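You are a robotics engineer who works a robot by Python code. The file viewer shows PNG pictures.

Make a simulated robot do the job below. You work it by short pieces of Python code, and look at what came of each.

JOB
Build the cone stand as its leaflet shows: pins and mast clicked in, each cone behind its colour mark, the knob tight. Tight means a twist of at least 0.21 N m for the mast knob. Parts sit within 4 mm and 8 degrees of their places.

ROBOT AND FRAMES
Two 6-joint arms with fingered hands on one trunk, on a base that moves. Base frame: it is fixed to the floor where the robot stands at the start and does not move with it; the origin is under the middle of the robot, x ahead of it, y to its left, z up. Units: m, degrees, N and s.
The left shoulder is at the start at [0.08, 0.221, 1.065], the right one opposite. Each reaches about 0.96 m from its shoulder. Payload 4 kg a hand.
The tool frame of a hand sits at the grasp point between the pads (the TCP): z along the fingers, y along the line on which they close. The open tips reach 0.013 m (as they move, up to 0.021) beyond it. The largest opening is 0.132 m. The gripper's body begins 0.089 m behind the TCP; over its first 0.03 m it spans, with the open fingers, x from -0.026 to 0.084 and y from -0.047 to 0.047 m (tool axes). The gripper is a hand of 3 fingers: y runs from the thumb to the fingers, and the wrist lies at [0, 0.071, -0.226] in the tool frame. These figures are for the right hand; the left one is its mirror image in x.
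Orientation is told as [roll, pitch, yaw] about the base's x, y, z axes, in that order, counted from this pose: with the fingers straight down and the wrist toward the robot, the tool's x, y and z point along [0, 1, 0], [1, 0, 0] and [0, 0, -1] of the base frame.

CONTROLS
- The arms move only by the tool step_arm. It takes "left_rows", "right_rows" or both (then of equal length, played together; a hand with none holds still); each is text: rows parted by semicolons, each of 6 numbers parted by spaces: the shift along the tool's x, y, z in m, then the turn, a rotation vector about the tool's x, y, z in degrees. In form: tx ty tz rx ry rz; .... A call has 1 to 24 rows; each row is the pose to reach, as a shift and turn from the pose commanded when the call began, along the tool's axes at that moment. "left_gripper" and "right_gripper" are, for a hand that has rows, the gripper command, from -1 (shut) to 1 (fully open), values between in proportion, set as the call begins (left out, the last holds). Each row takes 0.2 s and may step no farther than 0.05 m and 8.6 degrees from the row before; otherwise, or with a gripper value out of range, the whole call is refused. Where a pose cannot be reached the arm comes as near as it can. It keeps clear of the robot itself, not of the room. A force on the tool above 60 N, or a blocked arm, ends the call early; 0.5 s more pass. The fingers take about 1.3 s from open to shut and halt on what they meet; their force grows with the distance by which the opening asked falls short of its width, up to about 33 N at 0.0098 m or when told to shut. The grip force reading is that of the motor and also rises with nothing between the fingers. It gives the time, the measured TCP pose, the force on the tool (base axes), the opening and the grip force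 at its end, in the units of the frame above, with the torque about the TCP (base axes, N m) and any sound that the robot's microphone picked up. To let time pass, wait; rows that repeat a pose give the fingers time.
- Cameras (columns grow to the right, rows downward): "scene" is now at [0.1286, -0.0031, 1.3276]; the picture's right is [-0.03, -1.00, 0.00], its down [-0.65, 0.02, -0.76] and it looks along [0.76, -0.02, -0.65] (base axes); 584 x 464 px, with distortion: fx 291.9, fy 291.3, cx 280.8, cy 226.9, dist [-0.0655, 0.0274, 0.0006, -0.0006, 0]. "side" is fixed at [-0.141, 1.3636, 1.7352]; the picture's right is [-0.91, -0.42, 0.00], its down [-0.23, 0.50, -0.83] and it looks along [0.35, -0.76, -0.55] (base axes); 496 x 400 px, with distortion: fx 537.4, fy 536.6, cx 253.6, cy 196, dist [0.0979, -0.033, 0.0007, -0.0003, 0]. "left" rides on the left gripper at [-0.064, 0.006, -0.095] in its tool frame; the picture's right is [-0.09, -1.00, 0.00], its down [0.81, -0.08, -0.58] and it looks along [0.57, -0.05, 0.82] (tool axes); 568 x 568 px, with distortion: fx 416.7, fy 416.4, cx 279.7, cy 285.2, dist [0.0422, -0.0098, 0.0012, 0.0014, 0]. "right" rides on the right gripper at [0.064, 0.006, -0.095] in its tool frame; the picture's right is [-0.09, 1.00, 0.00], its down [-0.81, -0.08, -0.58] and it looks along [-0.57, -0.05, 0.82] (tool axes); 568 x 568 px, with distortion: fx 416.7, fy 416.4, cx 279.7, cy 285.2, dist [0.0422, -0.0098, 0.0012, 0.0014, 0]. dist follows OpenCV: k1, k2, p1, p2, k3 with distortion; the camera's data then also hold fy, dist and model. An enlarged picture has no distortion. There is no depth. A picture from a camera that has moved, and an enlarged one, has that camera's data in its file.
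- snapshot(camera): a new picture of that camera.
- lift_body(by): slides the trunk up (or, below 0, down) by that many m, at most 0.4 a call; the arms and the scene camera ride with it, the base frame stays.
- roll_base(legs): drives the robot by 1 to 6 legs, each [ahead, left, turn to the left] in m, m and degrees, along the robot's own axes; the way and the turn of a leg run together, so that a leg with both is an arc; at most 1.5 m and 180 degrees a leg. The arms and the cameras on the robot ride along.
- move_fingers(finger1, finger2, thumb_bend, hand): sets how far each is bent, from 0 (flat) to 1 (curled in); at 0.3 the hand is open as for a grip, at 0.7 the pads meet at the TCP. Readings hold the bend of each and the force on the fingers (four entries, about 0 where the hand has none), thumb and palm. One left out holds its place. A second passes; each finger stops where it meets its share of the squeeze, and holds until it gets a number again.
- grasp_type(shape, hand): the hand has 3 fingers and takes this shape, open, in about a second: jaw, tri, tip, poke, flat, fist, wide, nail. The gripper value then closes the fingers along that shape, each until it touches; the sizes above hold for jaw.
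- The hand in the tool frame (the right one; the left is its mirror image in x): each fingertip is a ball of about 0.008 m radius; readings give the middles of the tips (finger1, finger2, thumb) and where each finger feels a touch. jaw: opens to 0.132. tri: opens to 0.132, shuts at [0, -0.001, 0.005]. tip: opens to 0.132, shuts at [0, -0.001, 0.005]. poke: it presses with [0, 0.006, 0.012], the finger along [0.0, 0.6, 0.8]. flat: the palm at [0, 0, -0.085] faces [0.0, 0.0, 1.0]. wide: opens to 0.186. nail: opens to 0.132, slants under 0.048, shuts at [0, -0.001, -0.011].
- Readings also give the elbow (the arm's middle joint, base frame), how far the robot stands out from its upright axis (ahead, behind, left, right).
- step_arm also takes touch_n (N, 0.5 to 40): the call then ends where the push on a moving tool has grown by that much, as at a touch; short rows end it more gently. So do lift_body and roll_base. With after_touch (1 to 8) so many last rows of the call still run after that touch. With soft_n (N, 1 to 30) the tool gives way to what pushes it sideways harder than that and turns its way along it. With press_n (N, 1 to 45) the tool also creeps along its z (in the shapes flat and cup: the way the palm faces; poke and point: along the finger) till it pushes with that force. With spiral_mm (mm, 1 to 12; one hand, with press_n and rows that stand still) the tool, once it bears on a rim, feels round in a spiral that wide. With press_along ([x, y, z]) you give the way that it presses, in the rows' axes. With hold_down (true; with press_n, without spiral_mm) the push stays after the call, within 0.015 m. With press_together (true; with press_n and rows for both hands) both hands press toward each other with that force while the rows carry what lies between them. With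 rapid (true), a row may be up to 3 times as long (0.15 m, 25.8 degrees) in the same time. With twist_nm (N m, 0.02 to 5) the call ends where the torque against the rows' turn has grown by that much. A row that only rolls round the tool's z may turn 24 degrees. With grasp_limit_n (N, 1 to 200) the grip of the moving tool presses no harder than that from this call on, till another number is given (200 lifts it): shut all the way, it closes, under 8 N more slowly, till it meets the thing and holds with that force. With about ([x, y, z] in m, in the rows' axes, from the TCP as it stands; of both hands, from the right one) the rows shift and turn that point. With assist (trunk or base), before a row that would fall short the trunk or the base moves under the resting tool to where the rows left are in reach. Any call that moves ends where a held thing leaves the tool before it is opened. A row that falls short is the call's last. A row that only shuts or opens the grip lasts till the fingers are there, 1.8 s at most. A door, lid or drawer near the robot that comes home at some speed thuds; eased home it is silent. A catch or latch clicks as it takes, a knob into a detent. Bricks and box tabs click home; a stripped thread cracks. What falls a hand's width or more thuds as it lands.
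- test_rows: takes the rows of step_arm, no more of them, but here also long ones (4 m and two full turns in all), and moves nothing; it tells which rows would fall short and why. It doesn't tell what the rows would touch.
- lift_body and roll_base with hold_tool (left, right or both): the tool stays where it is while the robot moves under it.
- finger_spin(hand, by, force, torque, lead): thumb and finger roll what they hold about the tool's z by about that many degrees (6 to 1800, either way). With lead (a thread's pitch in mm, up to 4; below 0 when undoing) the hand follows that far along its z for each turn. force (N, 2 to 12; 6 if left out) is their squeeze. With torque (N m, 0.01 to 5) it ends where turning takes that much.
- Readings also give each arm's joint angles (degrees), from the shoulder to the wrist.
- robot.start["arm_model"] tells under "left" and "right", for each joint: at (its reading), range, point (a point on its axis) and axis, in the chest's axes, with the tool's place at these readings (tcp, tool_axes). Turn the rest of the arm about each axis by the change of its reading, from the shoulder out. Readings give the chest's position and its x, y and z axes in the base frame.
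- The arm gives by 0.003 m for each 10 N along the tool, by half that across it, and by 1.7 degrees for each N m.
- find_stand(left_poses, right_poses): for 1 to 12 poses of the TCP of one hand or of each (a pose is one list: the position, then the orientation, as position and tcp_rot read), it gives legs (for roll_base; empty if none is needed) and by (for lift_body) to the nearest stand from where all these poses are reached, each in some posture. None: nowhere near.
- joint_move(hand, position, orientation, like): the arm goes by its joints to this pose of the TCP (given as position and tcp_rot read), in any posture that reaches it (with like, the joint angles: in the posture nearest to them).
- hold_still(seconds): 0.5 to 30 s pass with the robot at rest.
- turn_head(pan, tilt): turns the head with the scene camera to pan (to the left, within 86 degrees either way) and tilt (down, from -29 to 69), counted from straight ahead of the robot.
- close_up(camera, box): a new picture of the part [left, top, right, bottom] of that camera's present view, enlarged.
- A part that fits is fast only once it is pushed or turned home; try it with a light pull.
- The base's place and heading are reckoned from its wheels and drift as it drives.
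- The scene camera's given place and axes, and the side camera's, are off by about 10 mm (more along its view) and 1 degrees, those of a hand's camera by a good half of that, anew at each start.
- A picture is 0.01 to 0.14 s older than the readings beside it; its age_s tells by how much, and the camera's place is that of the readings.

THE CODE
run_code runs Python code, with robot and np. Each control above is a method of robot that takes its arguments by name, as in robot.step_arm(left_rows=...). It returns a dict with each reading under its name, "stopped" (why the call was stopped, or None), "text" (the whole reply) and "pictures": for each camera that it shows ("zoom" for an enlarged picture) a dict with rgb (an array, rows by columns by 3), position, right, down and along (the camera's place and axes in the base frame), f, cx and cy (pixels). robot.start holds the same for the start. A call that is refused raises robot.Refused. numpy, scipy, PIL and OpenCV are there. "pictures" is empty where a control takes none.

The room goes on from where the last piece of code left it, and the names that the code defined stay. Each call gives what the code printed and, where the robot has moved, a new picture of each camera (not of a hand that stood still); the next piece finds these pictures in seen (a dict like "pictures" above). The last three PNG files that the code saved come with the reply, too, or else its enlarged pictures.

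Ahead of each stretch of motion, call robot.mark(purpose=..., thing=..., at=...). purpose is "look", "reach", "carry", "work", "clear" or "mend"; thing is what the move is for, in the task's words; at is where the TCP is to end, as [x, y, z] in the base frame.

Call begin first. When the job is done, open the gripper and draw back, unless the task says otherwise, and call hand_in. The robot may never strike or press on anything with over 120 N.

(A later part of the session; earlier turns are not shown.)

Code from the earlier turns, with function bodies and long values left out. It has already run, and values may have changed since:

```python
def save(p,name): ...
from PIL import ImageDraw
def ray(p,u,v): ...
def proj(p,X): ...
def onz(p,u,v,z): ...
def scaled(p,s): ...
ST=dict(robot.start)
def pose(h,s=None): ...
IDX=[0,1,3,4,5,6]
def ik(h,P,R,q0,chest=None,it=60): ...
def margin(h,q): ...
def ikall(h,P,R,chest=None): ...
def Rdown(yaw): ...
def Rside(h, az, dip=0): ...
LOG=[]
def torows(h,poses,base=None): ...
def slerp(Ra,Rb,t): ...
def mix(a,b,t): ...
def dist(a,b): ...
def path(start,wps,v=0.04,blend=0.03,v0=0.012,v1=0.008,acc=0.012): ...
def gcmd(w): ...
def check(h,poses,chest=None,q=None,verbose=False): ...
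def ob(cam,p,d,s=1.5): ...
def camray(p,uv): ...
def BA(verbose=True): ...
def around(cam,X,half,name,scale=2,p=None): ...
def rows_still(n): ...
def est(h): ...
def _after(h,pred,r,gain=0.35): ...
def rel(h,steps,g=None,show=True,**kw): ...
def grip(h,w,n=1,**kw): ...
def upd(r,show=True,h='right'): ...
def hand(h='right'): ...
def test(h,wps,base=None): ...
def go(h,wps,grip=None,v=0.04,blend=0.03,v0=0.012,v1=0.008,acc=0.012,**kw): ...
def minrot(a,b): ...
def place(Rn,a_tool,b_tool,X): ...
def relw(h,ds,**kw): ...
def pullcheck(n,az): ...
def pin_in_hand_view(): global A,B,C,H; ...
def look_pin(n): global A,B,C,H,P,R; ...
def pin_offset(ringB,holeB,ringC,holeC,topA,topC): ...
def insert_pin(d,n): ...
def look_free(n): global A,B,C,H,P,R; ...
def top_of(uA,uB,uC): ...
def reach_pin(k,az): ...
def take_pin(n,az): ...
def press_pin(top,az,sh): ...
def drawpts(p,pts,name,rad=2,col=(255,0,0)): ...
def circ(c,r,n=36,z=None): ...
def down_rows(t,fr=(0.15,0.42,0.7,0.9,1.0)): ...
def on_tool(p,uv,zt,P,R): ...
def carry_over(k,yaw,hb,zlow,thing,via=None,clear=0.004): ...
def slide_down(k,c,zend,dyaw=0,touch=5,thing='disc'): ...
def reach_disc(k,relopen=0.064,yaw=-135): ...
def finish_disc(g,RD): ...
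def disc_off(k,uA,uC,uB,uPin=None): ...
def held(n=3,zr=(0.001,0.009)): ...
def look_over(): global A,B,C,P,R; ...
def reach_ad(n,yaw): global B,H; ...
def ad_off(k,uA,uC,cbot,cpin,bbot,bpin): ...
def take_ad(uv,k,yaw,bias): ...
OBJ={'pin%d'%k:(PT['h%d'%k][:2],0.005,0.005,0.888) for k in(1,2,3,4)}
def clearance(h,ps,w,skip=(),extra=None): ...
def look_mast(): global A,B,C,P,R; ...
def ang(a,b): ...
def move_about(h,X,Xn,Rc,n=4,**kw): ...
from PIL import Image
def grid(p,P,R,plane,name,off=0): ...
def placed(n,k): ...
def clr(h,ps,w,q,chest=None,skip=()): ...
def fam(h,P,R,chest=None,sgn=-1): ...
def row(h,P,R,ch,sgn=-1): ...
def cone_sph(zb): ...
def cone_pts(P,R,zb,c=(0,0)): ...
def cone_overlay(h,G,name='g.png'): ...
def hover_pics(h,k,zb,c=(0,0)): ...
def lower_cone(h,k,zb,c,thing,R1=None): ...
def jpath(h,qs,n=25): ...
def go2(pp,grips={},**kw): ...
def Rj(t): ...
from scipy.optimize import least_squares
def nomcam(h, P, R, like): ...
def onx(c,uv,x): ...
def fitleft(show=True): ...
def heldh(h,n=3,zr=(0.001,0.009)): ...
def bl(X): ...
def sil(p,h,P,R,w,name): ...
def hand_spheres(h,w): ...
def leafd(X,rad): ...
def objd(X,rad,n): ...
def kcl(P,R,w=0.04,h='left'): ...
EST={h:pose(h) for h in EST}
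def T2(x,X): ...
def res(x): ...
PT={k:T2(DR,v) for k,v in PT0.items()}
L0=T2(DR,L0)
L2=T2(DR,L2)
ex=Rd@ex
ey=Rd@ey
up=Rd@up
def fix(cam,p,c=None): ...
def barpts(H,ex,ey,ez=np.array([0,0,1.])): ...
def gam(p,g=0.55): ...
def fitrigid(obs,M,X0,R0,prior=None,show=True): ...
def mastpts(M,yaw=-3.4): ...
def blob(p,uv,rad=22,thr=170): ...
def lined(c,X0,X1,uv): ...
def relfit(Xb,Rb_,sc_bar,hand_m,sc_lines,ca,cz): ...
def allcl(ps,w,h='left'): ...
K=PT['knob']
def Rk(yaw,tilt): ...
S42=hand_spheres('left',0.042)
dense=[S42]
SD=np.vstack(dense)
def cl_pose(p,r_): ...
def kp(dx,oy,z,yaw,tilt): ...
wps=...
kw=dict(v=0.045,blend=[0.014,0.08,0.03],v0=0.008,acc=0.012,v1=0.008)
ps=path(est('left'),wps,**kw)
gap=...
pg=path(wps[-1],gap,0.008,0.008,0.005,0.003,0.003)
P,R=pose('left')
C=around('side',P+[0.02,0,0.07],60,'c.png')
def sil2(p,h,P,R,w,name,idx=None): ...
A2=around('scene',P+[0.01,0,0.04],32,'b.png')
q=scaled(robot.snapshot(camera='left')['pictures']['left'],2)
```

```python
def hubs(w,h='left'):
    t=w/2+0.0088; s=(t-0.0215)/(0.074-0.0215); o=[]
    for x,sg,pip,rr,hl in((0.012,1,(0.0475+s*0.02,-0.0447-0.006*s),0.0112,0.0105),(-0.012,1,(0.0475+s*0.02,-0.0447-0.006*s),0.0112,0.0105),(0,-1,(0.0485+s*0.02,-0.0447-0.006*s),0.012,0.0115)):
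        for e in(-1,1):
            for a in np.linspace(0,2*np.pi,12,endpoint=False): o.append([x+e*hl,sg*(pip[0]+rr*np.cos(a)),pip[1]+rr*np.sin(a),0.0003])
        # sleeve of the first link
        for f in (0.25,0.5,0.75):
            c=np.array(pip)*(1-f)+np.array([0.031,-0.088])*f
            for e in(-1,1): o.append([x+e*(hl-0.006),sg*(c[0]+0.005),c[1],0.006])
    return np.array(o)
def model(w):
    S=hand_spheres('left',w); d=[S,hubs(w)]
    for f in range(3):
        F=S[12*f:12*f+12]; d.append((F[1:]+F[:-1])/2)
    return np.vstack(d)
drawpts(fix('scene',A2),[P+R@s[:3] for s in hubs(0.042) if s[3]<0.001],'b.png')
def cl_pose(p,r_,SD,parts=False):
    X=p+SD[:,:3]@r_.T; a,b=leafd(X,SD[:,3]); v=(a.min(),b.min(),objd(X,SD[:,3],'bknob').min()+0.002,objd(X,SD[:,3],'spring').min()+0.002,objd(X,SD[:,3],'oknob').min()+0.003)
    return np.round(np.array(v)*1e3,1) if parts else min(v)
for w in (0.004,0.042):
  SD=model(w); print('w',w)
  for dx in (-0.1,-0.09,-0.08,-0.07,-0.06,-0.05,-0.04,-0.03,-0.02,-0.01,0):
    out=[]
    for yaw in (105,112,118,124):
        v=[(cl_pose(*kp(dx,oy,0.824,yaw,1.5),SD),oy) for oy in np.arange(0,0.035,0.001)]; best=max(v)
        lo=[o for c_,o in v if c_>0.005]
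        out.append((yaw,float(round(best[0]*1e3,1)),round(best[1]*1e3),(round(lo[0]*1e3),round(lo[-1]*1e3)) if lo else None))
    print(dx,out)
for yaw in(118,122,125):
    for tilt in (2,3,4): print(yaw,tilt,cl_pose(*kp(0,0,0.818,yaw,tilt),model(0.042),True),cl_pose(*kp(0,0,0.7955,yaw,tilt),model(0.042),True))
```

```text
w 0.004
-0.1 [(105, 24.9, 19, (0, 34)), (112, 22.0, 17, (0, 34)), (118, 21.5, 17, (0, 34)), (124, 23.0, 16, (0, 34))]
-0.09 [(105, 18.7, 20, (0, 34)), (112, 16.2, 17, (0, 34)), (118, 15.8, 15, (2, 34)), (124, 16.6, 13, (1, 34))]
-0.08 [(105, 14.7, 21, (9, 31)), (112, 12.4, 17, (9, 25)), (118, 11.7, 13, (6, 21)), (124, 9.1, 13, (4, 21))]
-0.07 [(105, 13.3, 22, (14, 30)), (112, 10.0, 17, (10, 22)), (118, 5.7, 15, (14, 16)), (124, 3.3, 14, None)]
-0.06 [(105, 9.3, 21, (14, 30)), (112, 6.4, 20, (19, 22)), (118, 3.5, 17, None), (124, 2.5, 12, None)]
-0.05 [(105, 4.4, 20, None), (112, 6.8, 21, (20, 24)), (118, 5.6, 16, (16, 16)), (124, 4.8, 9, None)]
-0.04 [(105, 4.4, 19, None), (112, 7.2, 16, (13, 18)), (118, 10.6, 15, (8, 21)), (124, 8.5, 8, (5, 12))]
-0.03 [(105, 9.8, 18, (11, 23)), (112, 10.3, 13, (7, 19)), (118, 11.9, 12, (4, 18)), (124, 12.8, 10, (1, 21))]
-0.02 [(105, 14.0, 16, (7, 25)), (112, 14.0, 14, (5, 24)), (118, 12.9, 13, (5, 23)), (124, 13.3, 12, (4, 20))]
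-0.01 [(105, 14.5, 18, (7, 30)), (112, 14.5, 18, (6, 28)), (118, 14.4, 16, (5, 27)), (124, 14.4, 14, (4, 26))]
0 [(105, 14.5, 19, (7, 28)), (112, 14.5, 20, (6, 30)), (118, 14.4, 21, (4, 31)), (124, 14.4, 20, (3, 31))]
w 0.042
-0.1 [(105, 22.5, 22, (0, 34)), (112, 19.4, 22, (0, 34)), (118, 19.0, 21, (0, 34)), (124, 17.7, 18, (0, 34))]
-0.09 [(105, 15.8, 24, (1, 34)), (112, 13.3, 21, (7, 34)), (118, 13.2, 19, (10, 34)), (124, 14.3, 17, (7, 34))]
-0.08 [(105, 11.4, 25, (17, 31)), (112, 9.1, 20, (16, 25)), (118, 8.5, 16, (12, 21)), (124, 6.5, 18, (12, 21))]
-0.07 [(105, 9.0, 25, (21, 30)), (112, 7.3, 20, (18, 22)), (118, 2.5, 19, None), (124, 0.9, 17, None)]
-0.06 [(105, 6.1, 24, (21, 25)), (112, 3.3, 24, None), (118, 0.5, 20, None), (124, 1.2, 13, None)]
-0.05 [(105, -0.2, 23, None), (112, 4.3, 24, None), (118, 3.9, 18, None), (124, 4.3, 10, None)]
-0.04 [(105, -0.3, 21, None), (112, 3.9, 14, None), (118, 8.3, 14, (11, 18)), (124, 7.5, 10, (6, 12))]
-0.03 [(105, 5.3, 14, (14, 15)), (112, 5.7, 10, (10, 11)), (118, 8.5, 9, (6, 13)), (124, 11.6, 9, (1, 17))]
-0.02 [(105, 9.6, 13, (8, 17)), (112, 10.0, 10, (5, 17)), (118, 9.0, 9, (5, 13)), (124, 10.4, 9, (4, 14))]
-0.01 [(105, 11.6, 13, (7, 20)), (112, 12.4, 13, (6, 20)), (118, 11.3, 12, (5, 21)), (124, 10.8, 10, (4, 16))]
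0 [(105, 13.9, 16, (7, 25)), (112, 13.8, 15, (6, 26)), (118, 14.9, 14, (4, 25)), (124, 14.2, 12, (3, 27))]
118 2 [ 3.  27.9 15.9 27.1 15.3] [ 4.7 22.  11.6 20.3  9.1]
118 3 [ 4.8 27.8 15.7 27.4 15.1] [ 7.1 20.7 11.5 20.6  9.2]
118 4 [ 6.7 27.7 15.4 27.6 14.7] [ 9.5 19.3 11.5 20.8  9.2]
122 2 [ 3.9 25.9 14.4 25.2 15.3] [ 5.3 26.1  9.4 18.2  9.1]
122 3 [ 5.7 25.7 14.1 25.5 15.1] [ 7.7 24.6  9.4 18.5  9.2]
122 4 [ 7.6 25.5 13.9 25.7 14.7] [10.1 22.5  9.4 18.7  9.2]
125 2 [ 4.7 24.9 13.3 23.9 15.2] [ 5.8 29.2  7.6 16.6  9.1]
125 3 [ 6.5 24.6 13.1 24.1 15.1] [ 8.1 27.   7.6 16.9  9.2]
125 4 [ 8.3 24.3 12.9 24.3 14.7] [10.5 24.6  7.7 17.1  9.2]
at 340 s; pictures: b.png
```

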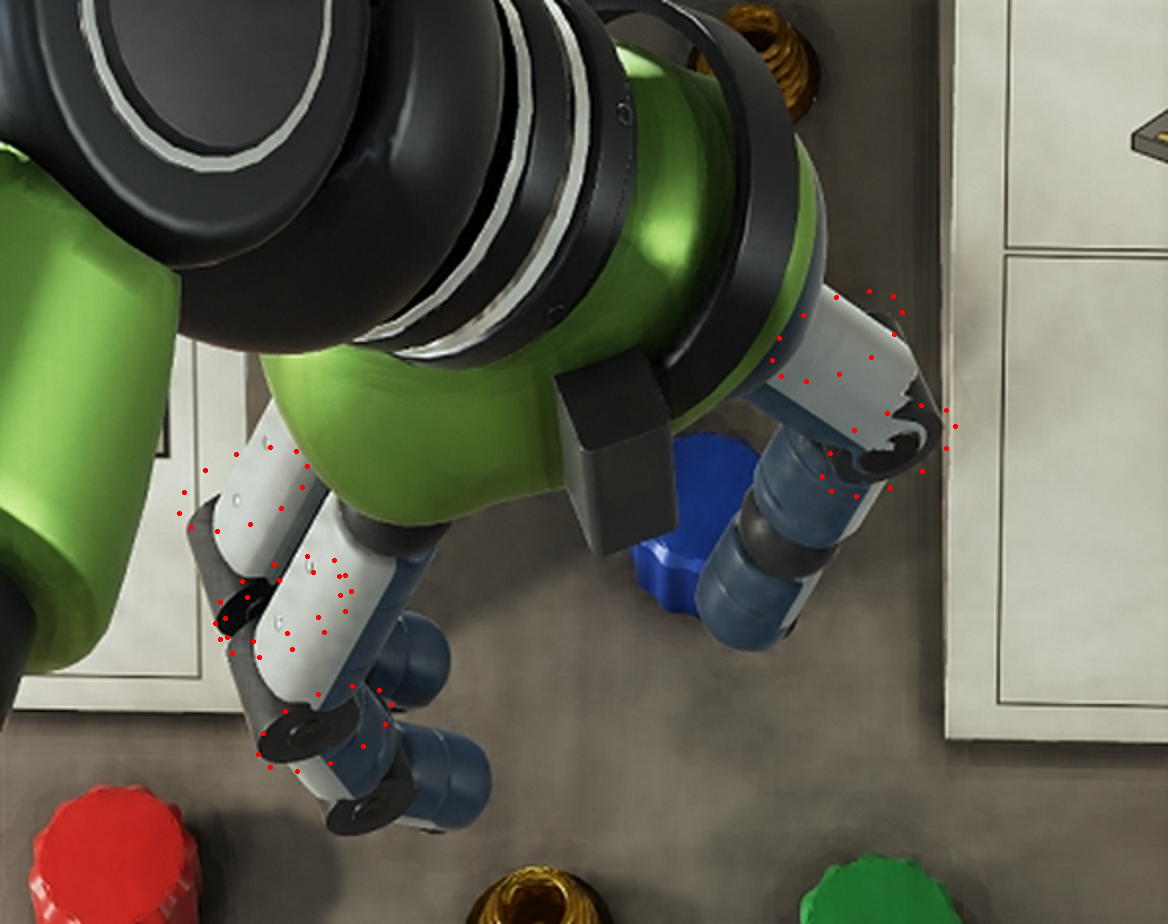

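```python
gap=[kp(-0.08,0.023,0.825,107,1.5),kp(-0.063,0.0225,0.824,108,1.5),kp(-0.052,0.0215,0.824,113,1.5),kp(-0.04,0.015,0.824,118,1.5),kp(-0.028,0.011,0.823,122,2),kp(-0.012,0.008,0.821,123,2.5),kp(0,0.003,0.818,123,3)]
pg=path(est('left'),gap,0.007,0.006,0.004,0.003,0.003); 
for w in (0.018,0.026): print(len(pg),[float(round(cl_pose(*p,model(w))*1e3,1)) for p in pg])
print(check('left',pg),test('left',pg))
r=upd(robot.step_arm(left_rows=torows('left',pg,est('left')),left_gripper=gcmd(0.018),touch_n=3),True,'left'); _after('left',pg[-1],r); hand('left')
P,R=pose('left')
q=scaled(robot.snapshot(camera='left')['pictures']['left'],2)
drawpts(fix('left',q),[L+up*s for L in(L0,L2) for s in np.linspace(0,0.12,13)]+list(circ(np.r_[OBJ['bknob'][0],0.7985],0.015))+list(circ(K,0.015)),'g.png',col=(255,0,255))
A2=around('scene',P+[0.0,0,0.08],45,'b.png')
```

```text
22 [19.7, 15.4, 12.2, 10.2, 9.5, 7.8, 6.1, 4.9, 5.0, 5.1, 5.5, 6.7, 8.3, 9.0, 9.7, 9.9, 10.9, 11.6, 11.3, 9.9, 9.0, 8.8]
22 [19.7, 15.4, 12.2, 10.2, 9.5, 6.6, 4.9, 3.5, 3.6, 4.1, 4.5, 6.4, 7.6, 8.4, 8.7, 9.1, 9.7, 11.1, 11.3, 9.9, 9.0, 8.8]
{'n': 22, 'margin': 41, 'err': np.float64(0.0), 'jump': 3, 'q': array([-16.,  33.,   0.,  53.,  33., -57., 129.])} every row is in reach
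t 345.4 stop: None | P [0.8604, -0.0114, 0.8188] [1.7, 2.4, 123.0] F [-0.6, -0.1, -0.1]  T [-0.05, 0.02, -0.01] open 0.0176 gf 0.0
{'finger forces': [0.0, 0.0, 0.0, 0.0, 0.0, 0.0], 'fingertips': [[-0.0117, 0.0163, 0.0049], [0.0117, 0.0168, 0.0051], [-0.0002, -0.0173, 0.0043]], 'joint angles': [-16.1, 33.2, 0.0, 53.3, 33.1, -57.3, 128.7]} chest [0.1901, -0.0011, 1.3943]
at 345 s; pictures: scene, left, side, g.png, b.png
```

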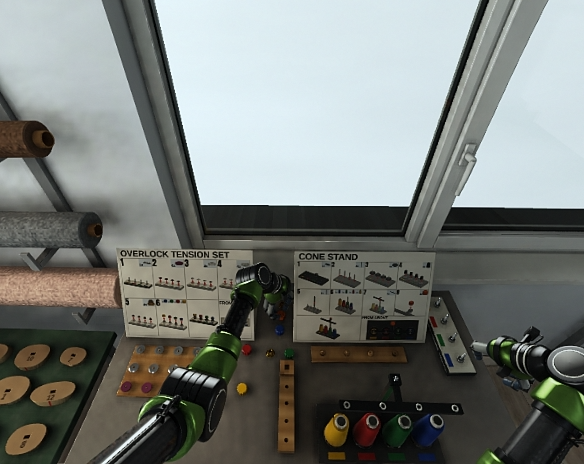

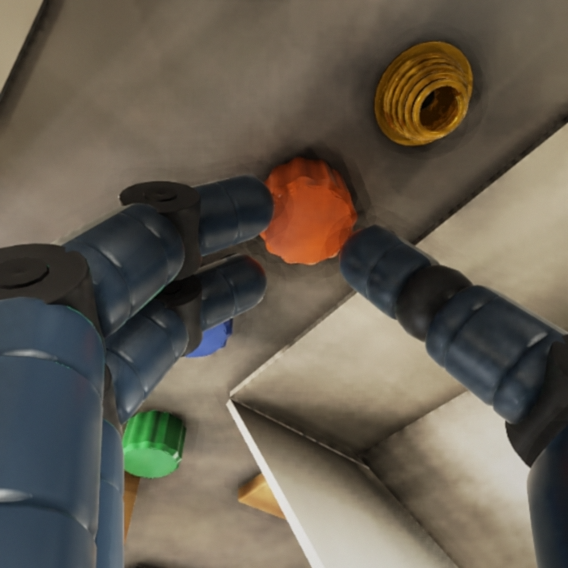

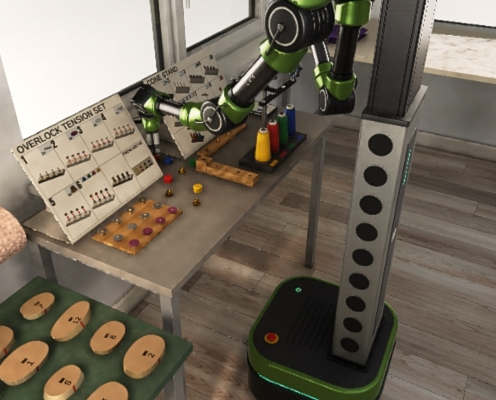

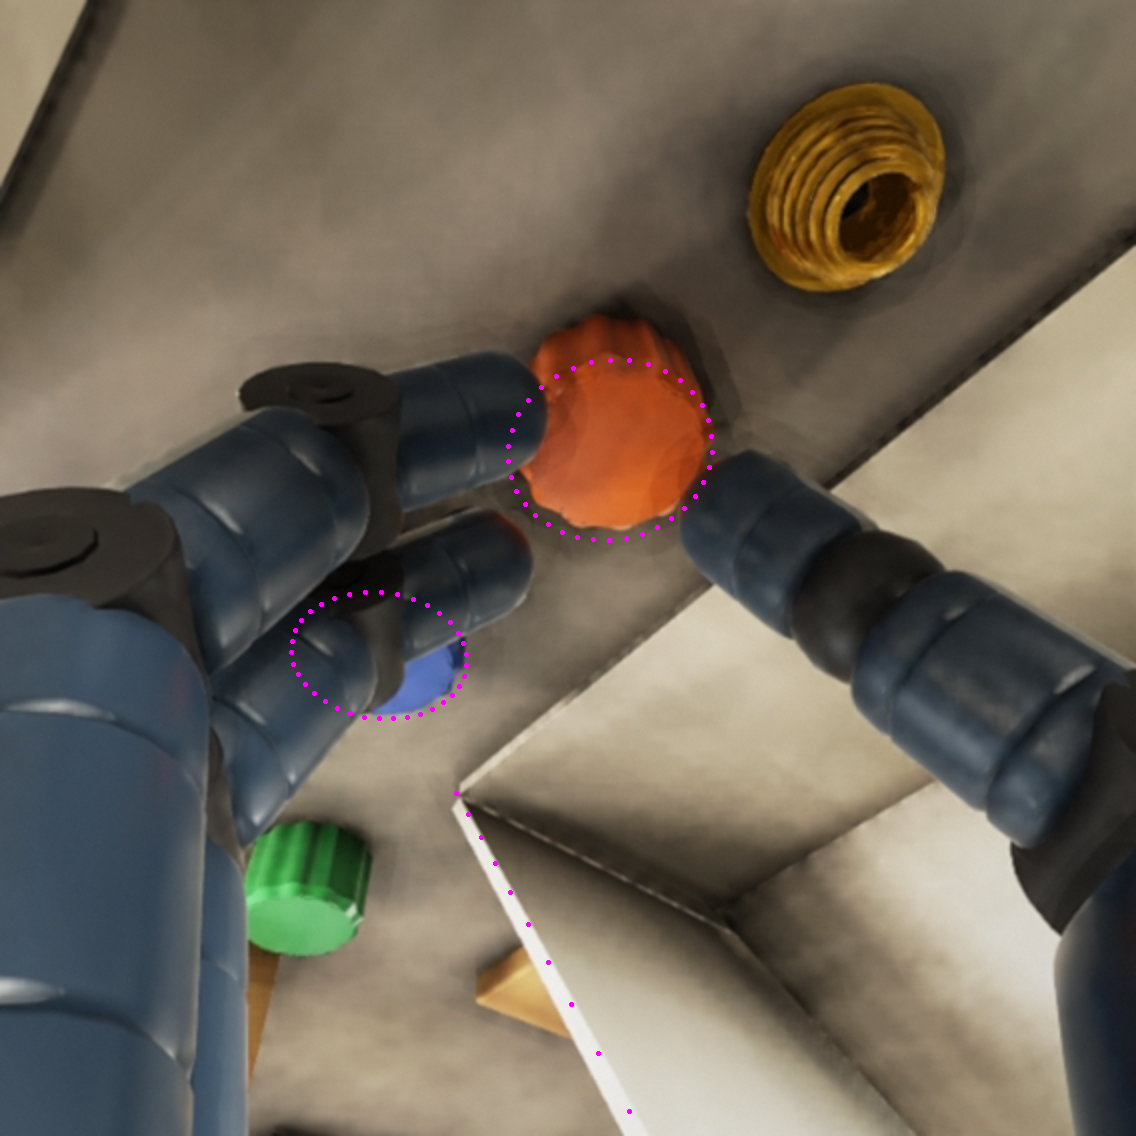

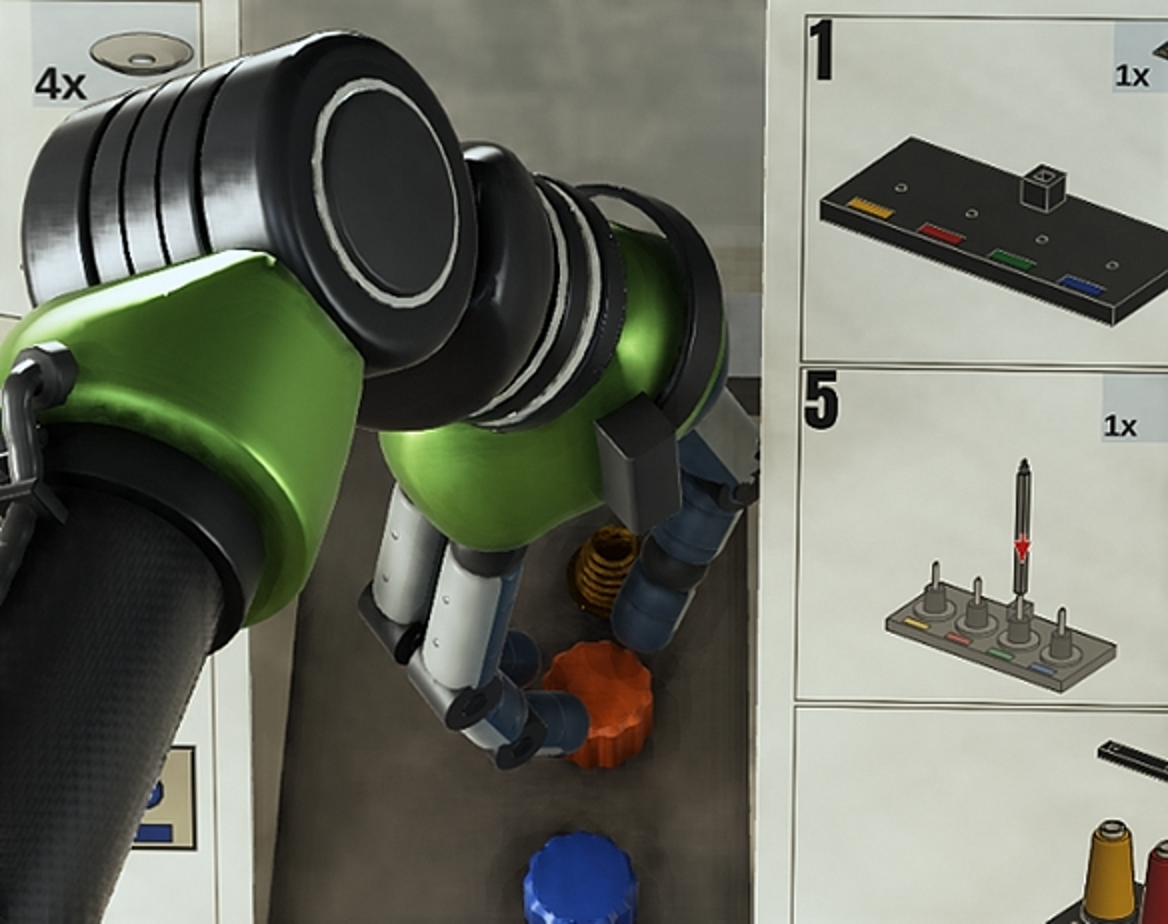

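```python
Km=onz(fix('left',q),613,446,0.7985); print(Km,Km-K)
Pm,Rm=pose('left'); Pe,Re=est('left'); R1=Rk(123,2.5)
tg=np.r_[Km[:2],0.7968]+R1@[0,0,0.0045]*[-1,-1,0]
tg=tg+(Pe-Pm)*0.5
robot.mark(purpose='reach',thing='mast knob',at=tg.tolist())
ps=[(np.r_[(Pe[:2]+tg[:2])/2,0.817],R1),(np.r_[tg[:2],0.815],R1),(np.r_[tg[:2],0.812],R1),(np.r_[tg[:2],0.808],R1),(np.r_[tg[:2],0.803],R1),(np.r_[tg[:2],0.799],R1),(tg,R1)]
r=upd(robot.step_arm(left_rows=torows('left',ps,(Pe,Re)),left_gripper=gcmd(0.042),touch_n=3),True,'left'); _after('left',ps[-1],r); hand('left')
P,R=pose('left')
Z=around('left',P+R@[0,0,0.004],140,'z.png'); drawpts(gam(fix('left',Z),0.7),list(circ(Km,0.0137))+list(circ(np.r_[Km[:2],0.782],0.015))+[P+R@np.array(t) for t in ST['left_fingertips']],'z.png',col=(255,0,255)); print(R.T@(Km-P))
```

```text
[ 0.861  -0.0135  0.7985] [0.0016 0.0009 0.    ]
t 347.2 stop: None | P [0.8622, -0.0133, 0.797] [1.3, 1.9, 122.9] F [0.4, -0.3, 0.1]  T [0.01, 0.04, 0.01] open 0.0414 gf 0.0
{'finger forces': [0.0, 0.1, 0.0, 0.1, 0.0, 0.0], 'fingertips': [[-0.0126, 0.0287, 0.005], [0.012, 0.0282, 0.0054], [0.0005, -0.0308, 0.0039]], 'joint angles': [-16.5, 34.9, 0.0, 46.7, 34.1, -53.1, 126.0]} chest [0.1901, -0.0011, 1.3943]
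[ 0.0011  0.0004 -0.0015]
at 347 s; pictures: scene, left, side, z.png
```

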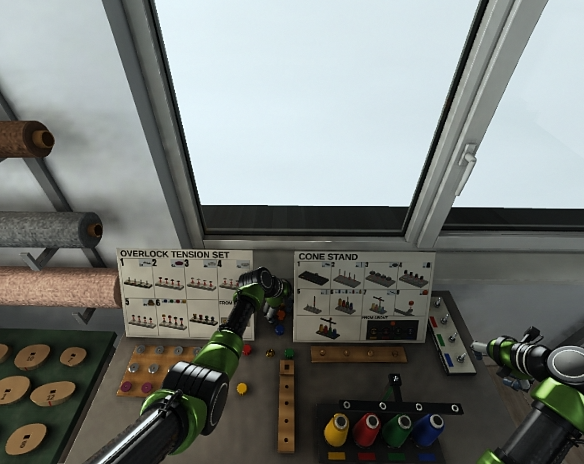

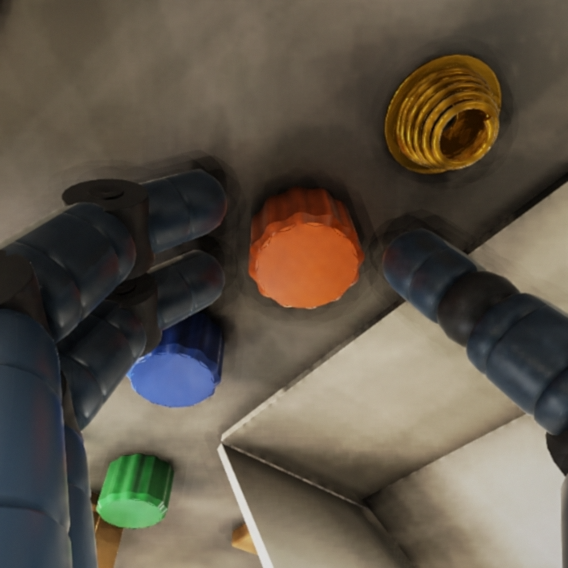

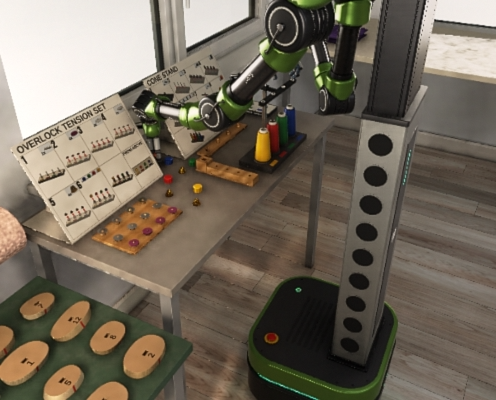

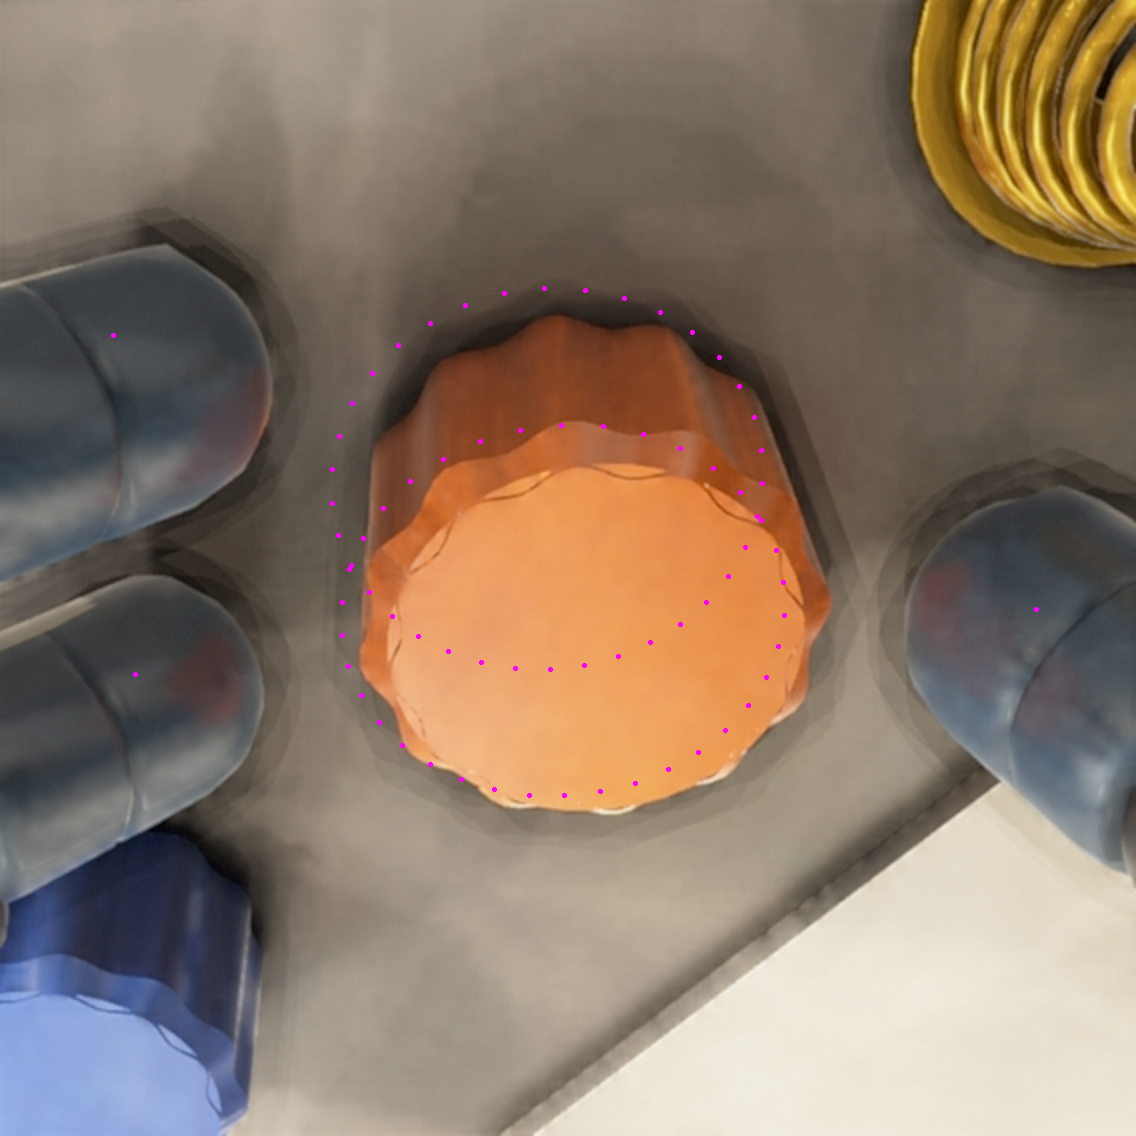

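```python
def fitcirc(c,pts,X0,n,r0,fixr=None,sz=0.0008):
    a=np.cross(n,[1,0,0]); a/=np.linalg.norm(a); b=np.cross(n,a)
    def res(x):
        X=X0+a*x[0]+b*x[1]+n*x[2]; o=[]
        for uv in pts:
            o_,d=ray(c,*uv); t=((X-o_)@n)/(d@n); o.append((np.linalg.norm(o_+d*t-X)-x[3])/0.0001)
        return np.r_[o,x[2]/sz,(x[3]-r0)/(0.002 if fixr is None else fixr)]
    s=least_squares(res,[0,0,0,r0],x_scale=.001); return X0+a*s.x[0]+b*s.x[1]+n*s.x[2],s.x[3],np.round(s.fun,1)
top=[(387,650),(805,622),(610,462),(590,811),(457,510),(740,510),(440,765),(752,750)]
Kc,rk,f=fitcirc(fix('left',Z),top,Km,np.array([0,0,1.]),0.0127); kt=R.T@(Kc-P); print(Kc,rk,f,kt)
d=np.clip([kt[0],(kt[1]-0.001)*0.5],-0.0025,0.0025)
r=rel('left',[[d[0]*.6,d[1]*.6,0]]+[[d[0],d[1],0]]*4,g=0.0,grasp_limit_n=9); hand('left')
P,R=pose('left')
Z=around('left',P+R@[0,0,0.004],140,'z.png'); save(gam(Z,0.7),'z.png')
```

```text
[ 0.8608 -0.0163  0.7987] 0.013144870865168507 [-1.8 -0.2  1.2 -1.2  1.7 -2.4  0.7  2.   0.2  0.2] [ 0.0028 -0.0018 -0.0015]
t 348.6 stop: None | P [0.8608, -0.015, 0.7959] [1.3, 1.9, 122.9] F [0.4, 1.5, -0.6] [0.1, 0.06, 0.11] T [-0.01, -0.01, -0.01] open 0.0225 gf 5.7
{'finger forces': [3.8, 2.6, 0.1, 0.0, 6.4, 0.0], 'fingertips': [[-0.0118, 0.0193, 0.0048], [0.0121, 0.0171, 0.0049], [-0.0004, -0.02, 0.0037]], 'touch': [[-0.0097, 0.0137, 0.0058], [0.0071, 0.0125, 0.0051], [-0.0018, -0.0139, 0.0041]], 'joint angles': [-16.8, 34.7, 0.0, 47.0, 34.0, -53.1, 126.4]} chest [0.1901, -0.0011, 1.3943]
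at 349 s; pictures: scene, left, side, z.png
```

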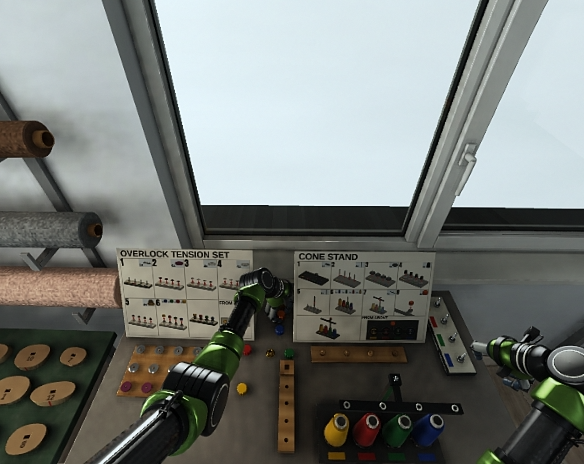

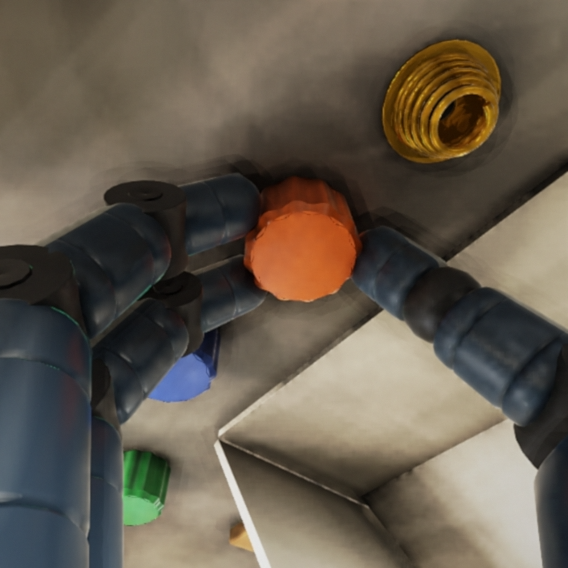

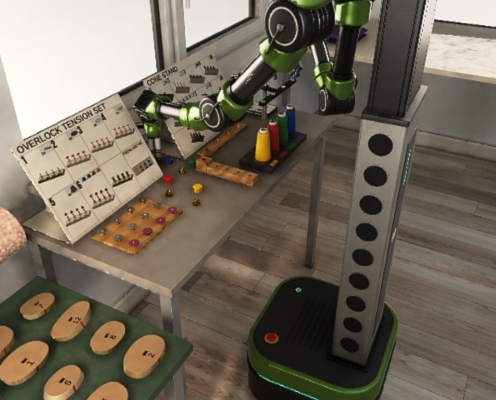

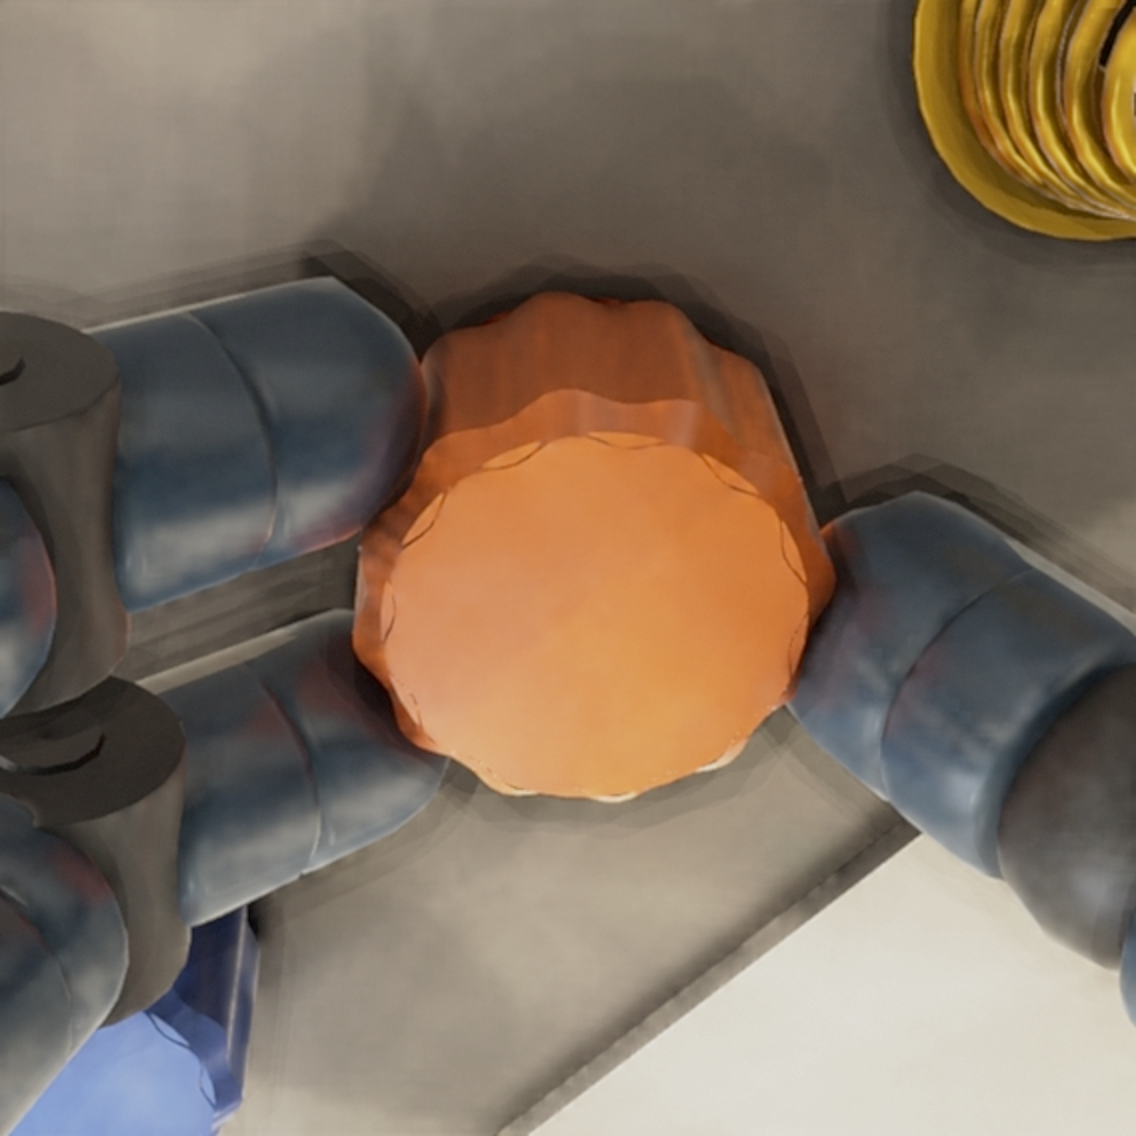

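```python
Ms=np.array([0.5484,-0.2479,1.0352]); c0=np.array(ST['chest position'])
def yawrange(ch,z=1.043):
    P=np.r_[Ms[:2],z]; q0=fam('left',P,Rdown(85),ch)
    if q0 is None or q0[3]<0: q0=ik('left',P,Rdown(85),[-52,25,0,80,27,-75,140],ch)[0]
    lim=[]
    for sg in(1,-1):
        q=q0.copy(); y=85
        while abs(y-85)<400:
            qn,e=ik('left',P,Rdown(y+sg*3),q,ch)
            if e>1e-3 or margin('left',qn)<2 or qn[3]<15: break
            q=qn; y+=sg*3
        lim.append((y,np.round(q[IDX]).astype(int).tolist()))
    return lim
for back in (0,0.05,0.1):
    for dz in (0,0.1,0.15,0.19):
        print(back,dz,yawrange(c0+[-back,0,dz]))
print({k:v for k,v in LOG[-1].items() if 'allow' in k or 'trunk' in k})
```

```text
0 0 [(109, [-57, 25, 106, 9, -92, 170]), (46, [-52, 32, 94, 44, -112, 120])]
0 0.1 [(109, [-57, 18, 98, 9, -77, 168]), (28, [-52, 30, 80, 43, -112, 96])]
0 0.15 [(112, [-58, 16, 93, 7, -69, 170]), (16, [-52, 31, 70, 40, -112, 80])]
0 0.19 [(112, [-58, 15, 88, 7, -63, 169]), (4, [-53, 33, 59, 36, -113, 65])]
0.05 0 [(112, [-53, 29, 100, 10, -90, 168]), (46, [-48, 37, 86, 44, -112, 115])]
0.05 0.1 [(115, [-53, 22, 92, 8, -75, 169]), (25, [-48, 36, 70, 42, -113, 87])]
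0.05 0.15 [(115, [-53, 20, 87, 8, -68, 168]), (13, [-49, 37, 58, 38, -113, 71])]
0.05 0.19 [(115, [-53, 19, 81, 9, -61, 167]), (-5, [-50, 43, 42, 30, -113, 50])]
0.1 0 [(118, [-49, 33, 93, 8, -87, 170]), (43, [-44, 42, 75, 44, -113, 107])]
0.1 0.1 [(118, [-49, 27, 85, 8, -73, 168]), (22, [-45, 43, 57, 40, -113, 78])]
0.1 0.15 [(118, [-49, 25, 79, 9, -65, 167]), (1, [-46, 50, 36, 31, -113, 52])]
0.1 0.19 [(121, [-50, 24, 74, 7, -59, 169]), (4, [-46, 54, 21, 30, -101, 49])]
{"left joints allow a turn about the tool's z of": [30.0, -30.0], 'trunk travel left (down, up)': [-0.647, 0.193]}
at 349 s; pictures: none, as the robot has not moved
```

```python
OBJ.pop('oknob'); OBJ['oknob']=(np.array([2.,2.]),0.015,0.015,0.799)
robot.mark(purpose='carry',thing='mast knob',at=[Ms[0],Ms[1],1.045])
P,R=est('left')
out=[(P+[0,0.001,0.012],R),kp(-0.002,0.004,0.821,123,2.8),kp(-0.012,0.008,0.823,123,2.5),kp(-0.028,0.011,0.824,122,2),kp(-0.04,0.015,0.824,118,1.5),kp(-0.052,0.0215,0.824,113,1.5),kp(-0.063,0.0225,0.824,108,1.5),kp(-0.08,0.023,0.826,107,1.5),kp(-0.1,0.022,0.832,107,1.5)]
pg=path(est('left'),out,0.009,0.006,0.003,0.006,0.003); print(len(pg),[float(round(cl_pose(*p,model(0.0225))*1e3,1)) for p in pg],test('left',pg))
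assert len(pg)<=24
r=upd(robot.step_arm(left_rows=torows('left',pg,est('left')),touch_n=4),True,'left'); _after('left',pg[-1],r); hand('left')
assert not r['stopped']; heldh('left')
P,R=est('left'); print(allcl([(P+[0,0,d],R) for d in np.linspace(0,0.18,10)],0.0225))
r=upd(robot.lift_body(by=0.18),True,'left'); EST={h:pose(h) for h in EST}; hand('left')
P,R=pose('left')
Z=around('left',P+R@[0,0,0.004],140,'z.png'); save(gam(Z,0.7),'z.png')
A=around('scene',Ms+[-0.03,0,-0.01],66,'a.png'); C=around('side',Ms+[-0.03,0,-0.01],45,'c.png')
```

```text
20 [5.3, 5.6, 7.4, 8.9, 10.9, 11.6, 9.9, 9.4, 8.7, 7.6, 5.5, 4.8, 4.2, 4.4, 6.3, 9.5, 10.7, 14.4, 19.9, 24.2] every row is in reach
t 354.6 stop: None | P [0.7614, 0.0125, 0.8318] [0.4, 1.5, 107.1] F [-0.2, 0.0, 0.5]  T [0.01, 0.02, 0.0] open 0.0225 gf 6.7
{'finger forces': [3.9, 2.2, 0.0, 0.0, 5.8, 0.0], 'fingertips': [[-0.0118, 0.0193, 0.0048], [0.0121, 0.0171, 0.0049], [-0.0004, -0.02, 0.0037]], 'touch': [[-0.0095, 0.0138, 0.005], [0.0069, 0.0121, 0.0048], [-0.0019, -0.0139, 0.0038]], 'joint angles': [-15.7, 16.9, 0.0, 81.2, 35.4, -75.5, 120.8]} chest [0.189, -0.0008, 1.3948]
{'leaf2': (24.3, 0, 46)}
t 357.3 stop: None | P [0.7612, 0.0135, 1.0122] [0.4, 1.5, 107.0] F [-0.5, -0.9, 0.3]  T [-0.02, -0.01, 0.0] open 0.0225 gf 6.7
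{'finger forces': [3.9, 2.1, 0.0, 0.0, 5.7, 0.0], 'fingertips': [[-0.0118, 0.0193, 0.0048], [0.0121, 0.0171, 0.0049], [-0.0004, -0.02, 0.0037]], 'touch': [[-0.0103, 0.0138, 0.0047], [0.0063, 0.0112, 0.0053], [-0.0016, -0.0137, 0.0041]], 'joint angles': [-15.7, 16.9, 0.0, 81.0, 35.4, -75.5, 120.7]} chest [0.1894, -0.0008, 1.5734]
at 357 s; pictures: scene, right, left, side, z.png, a.png, c.png
```

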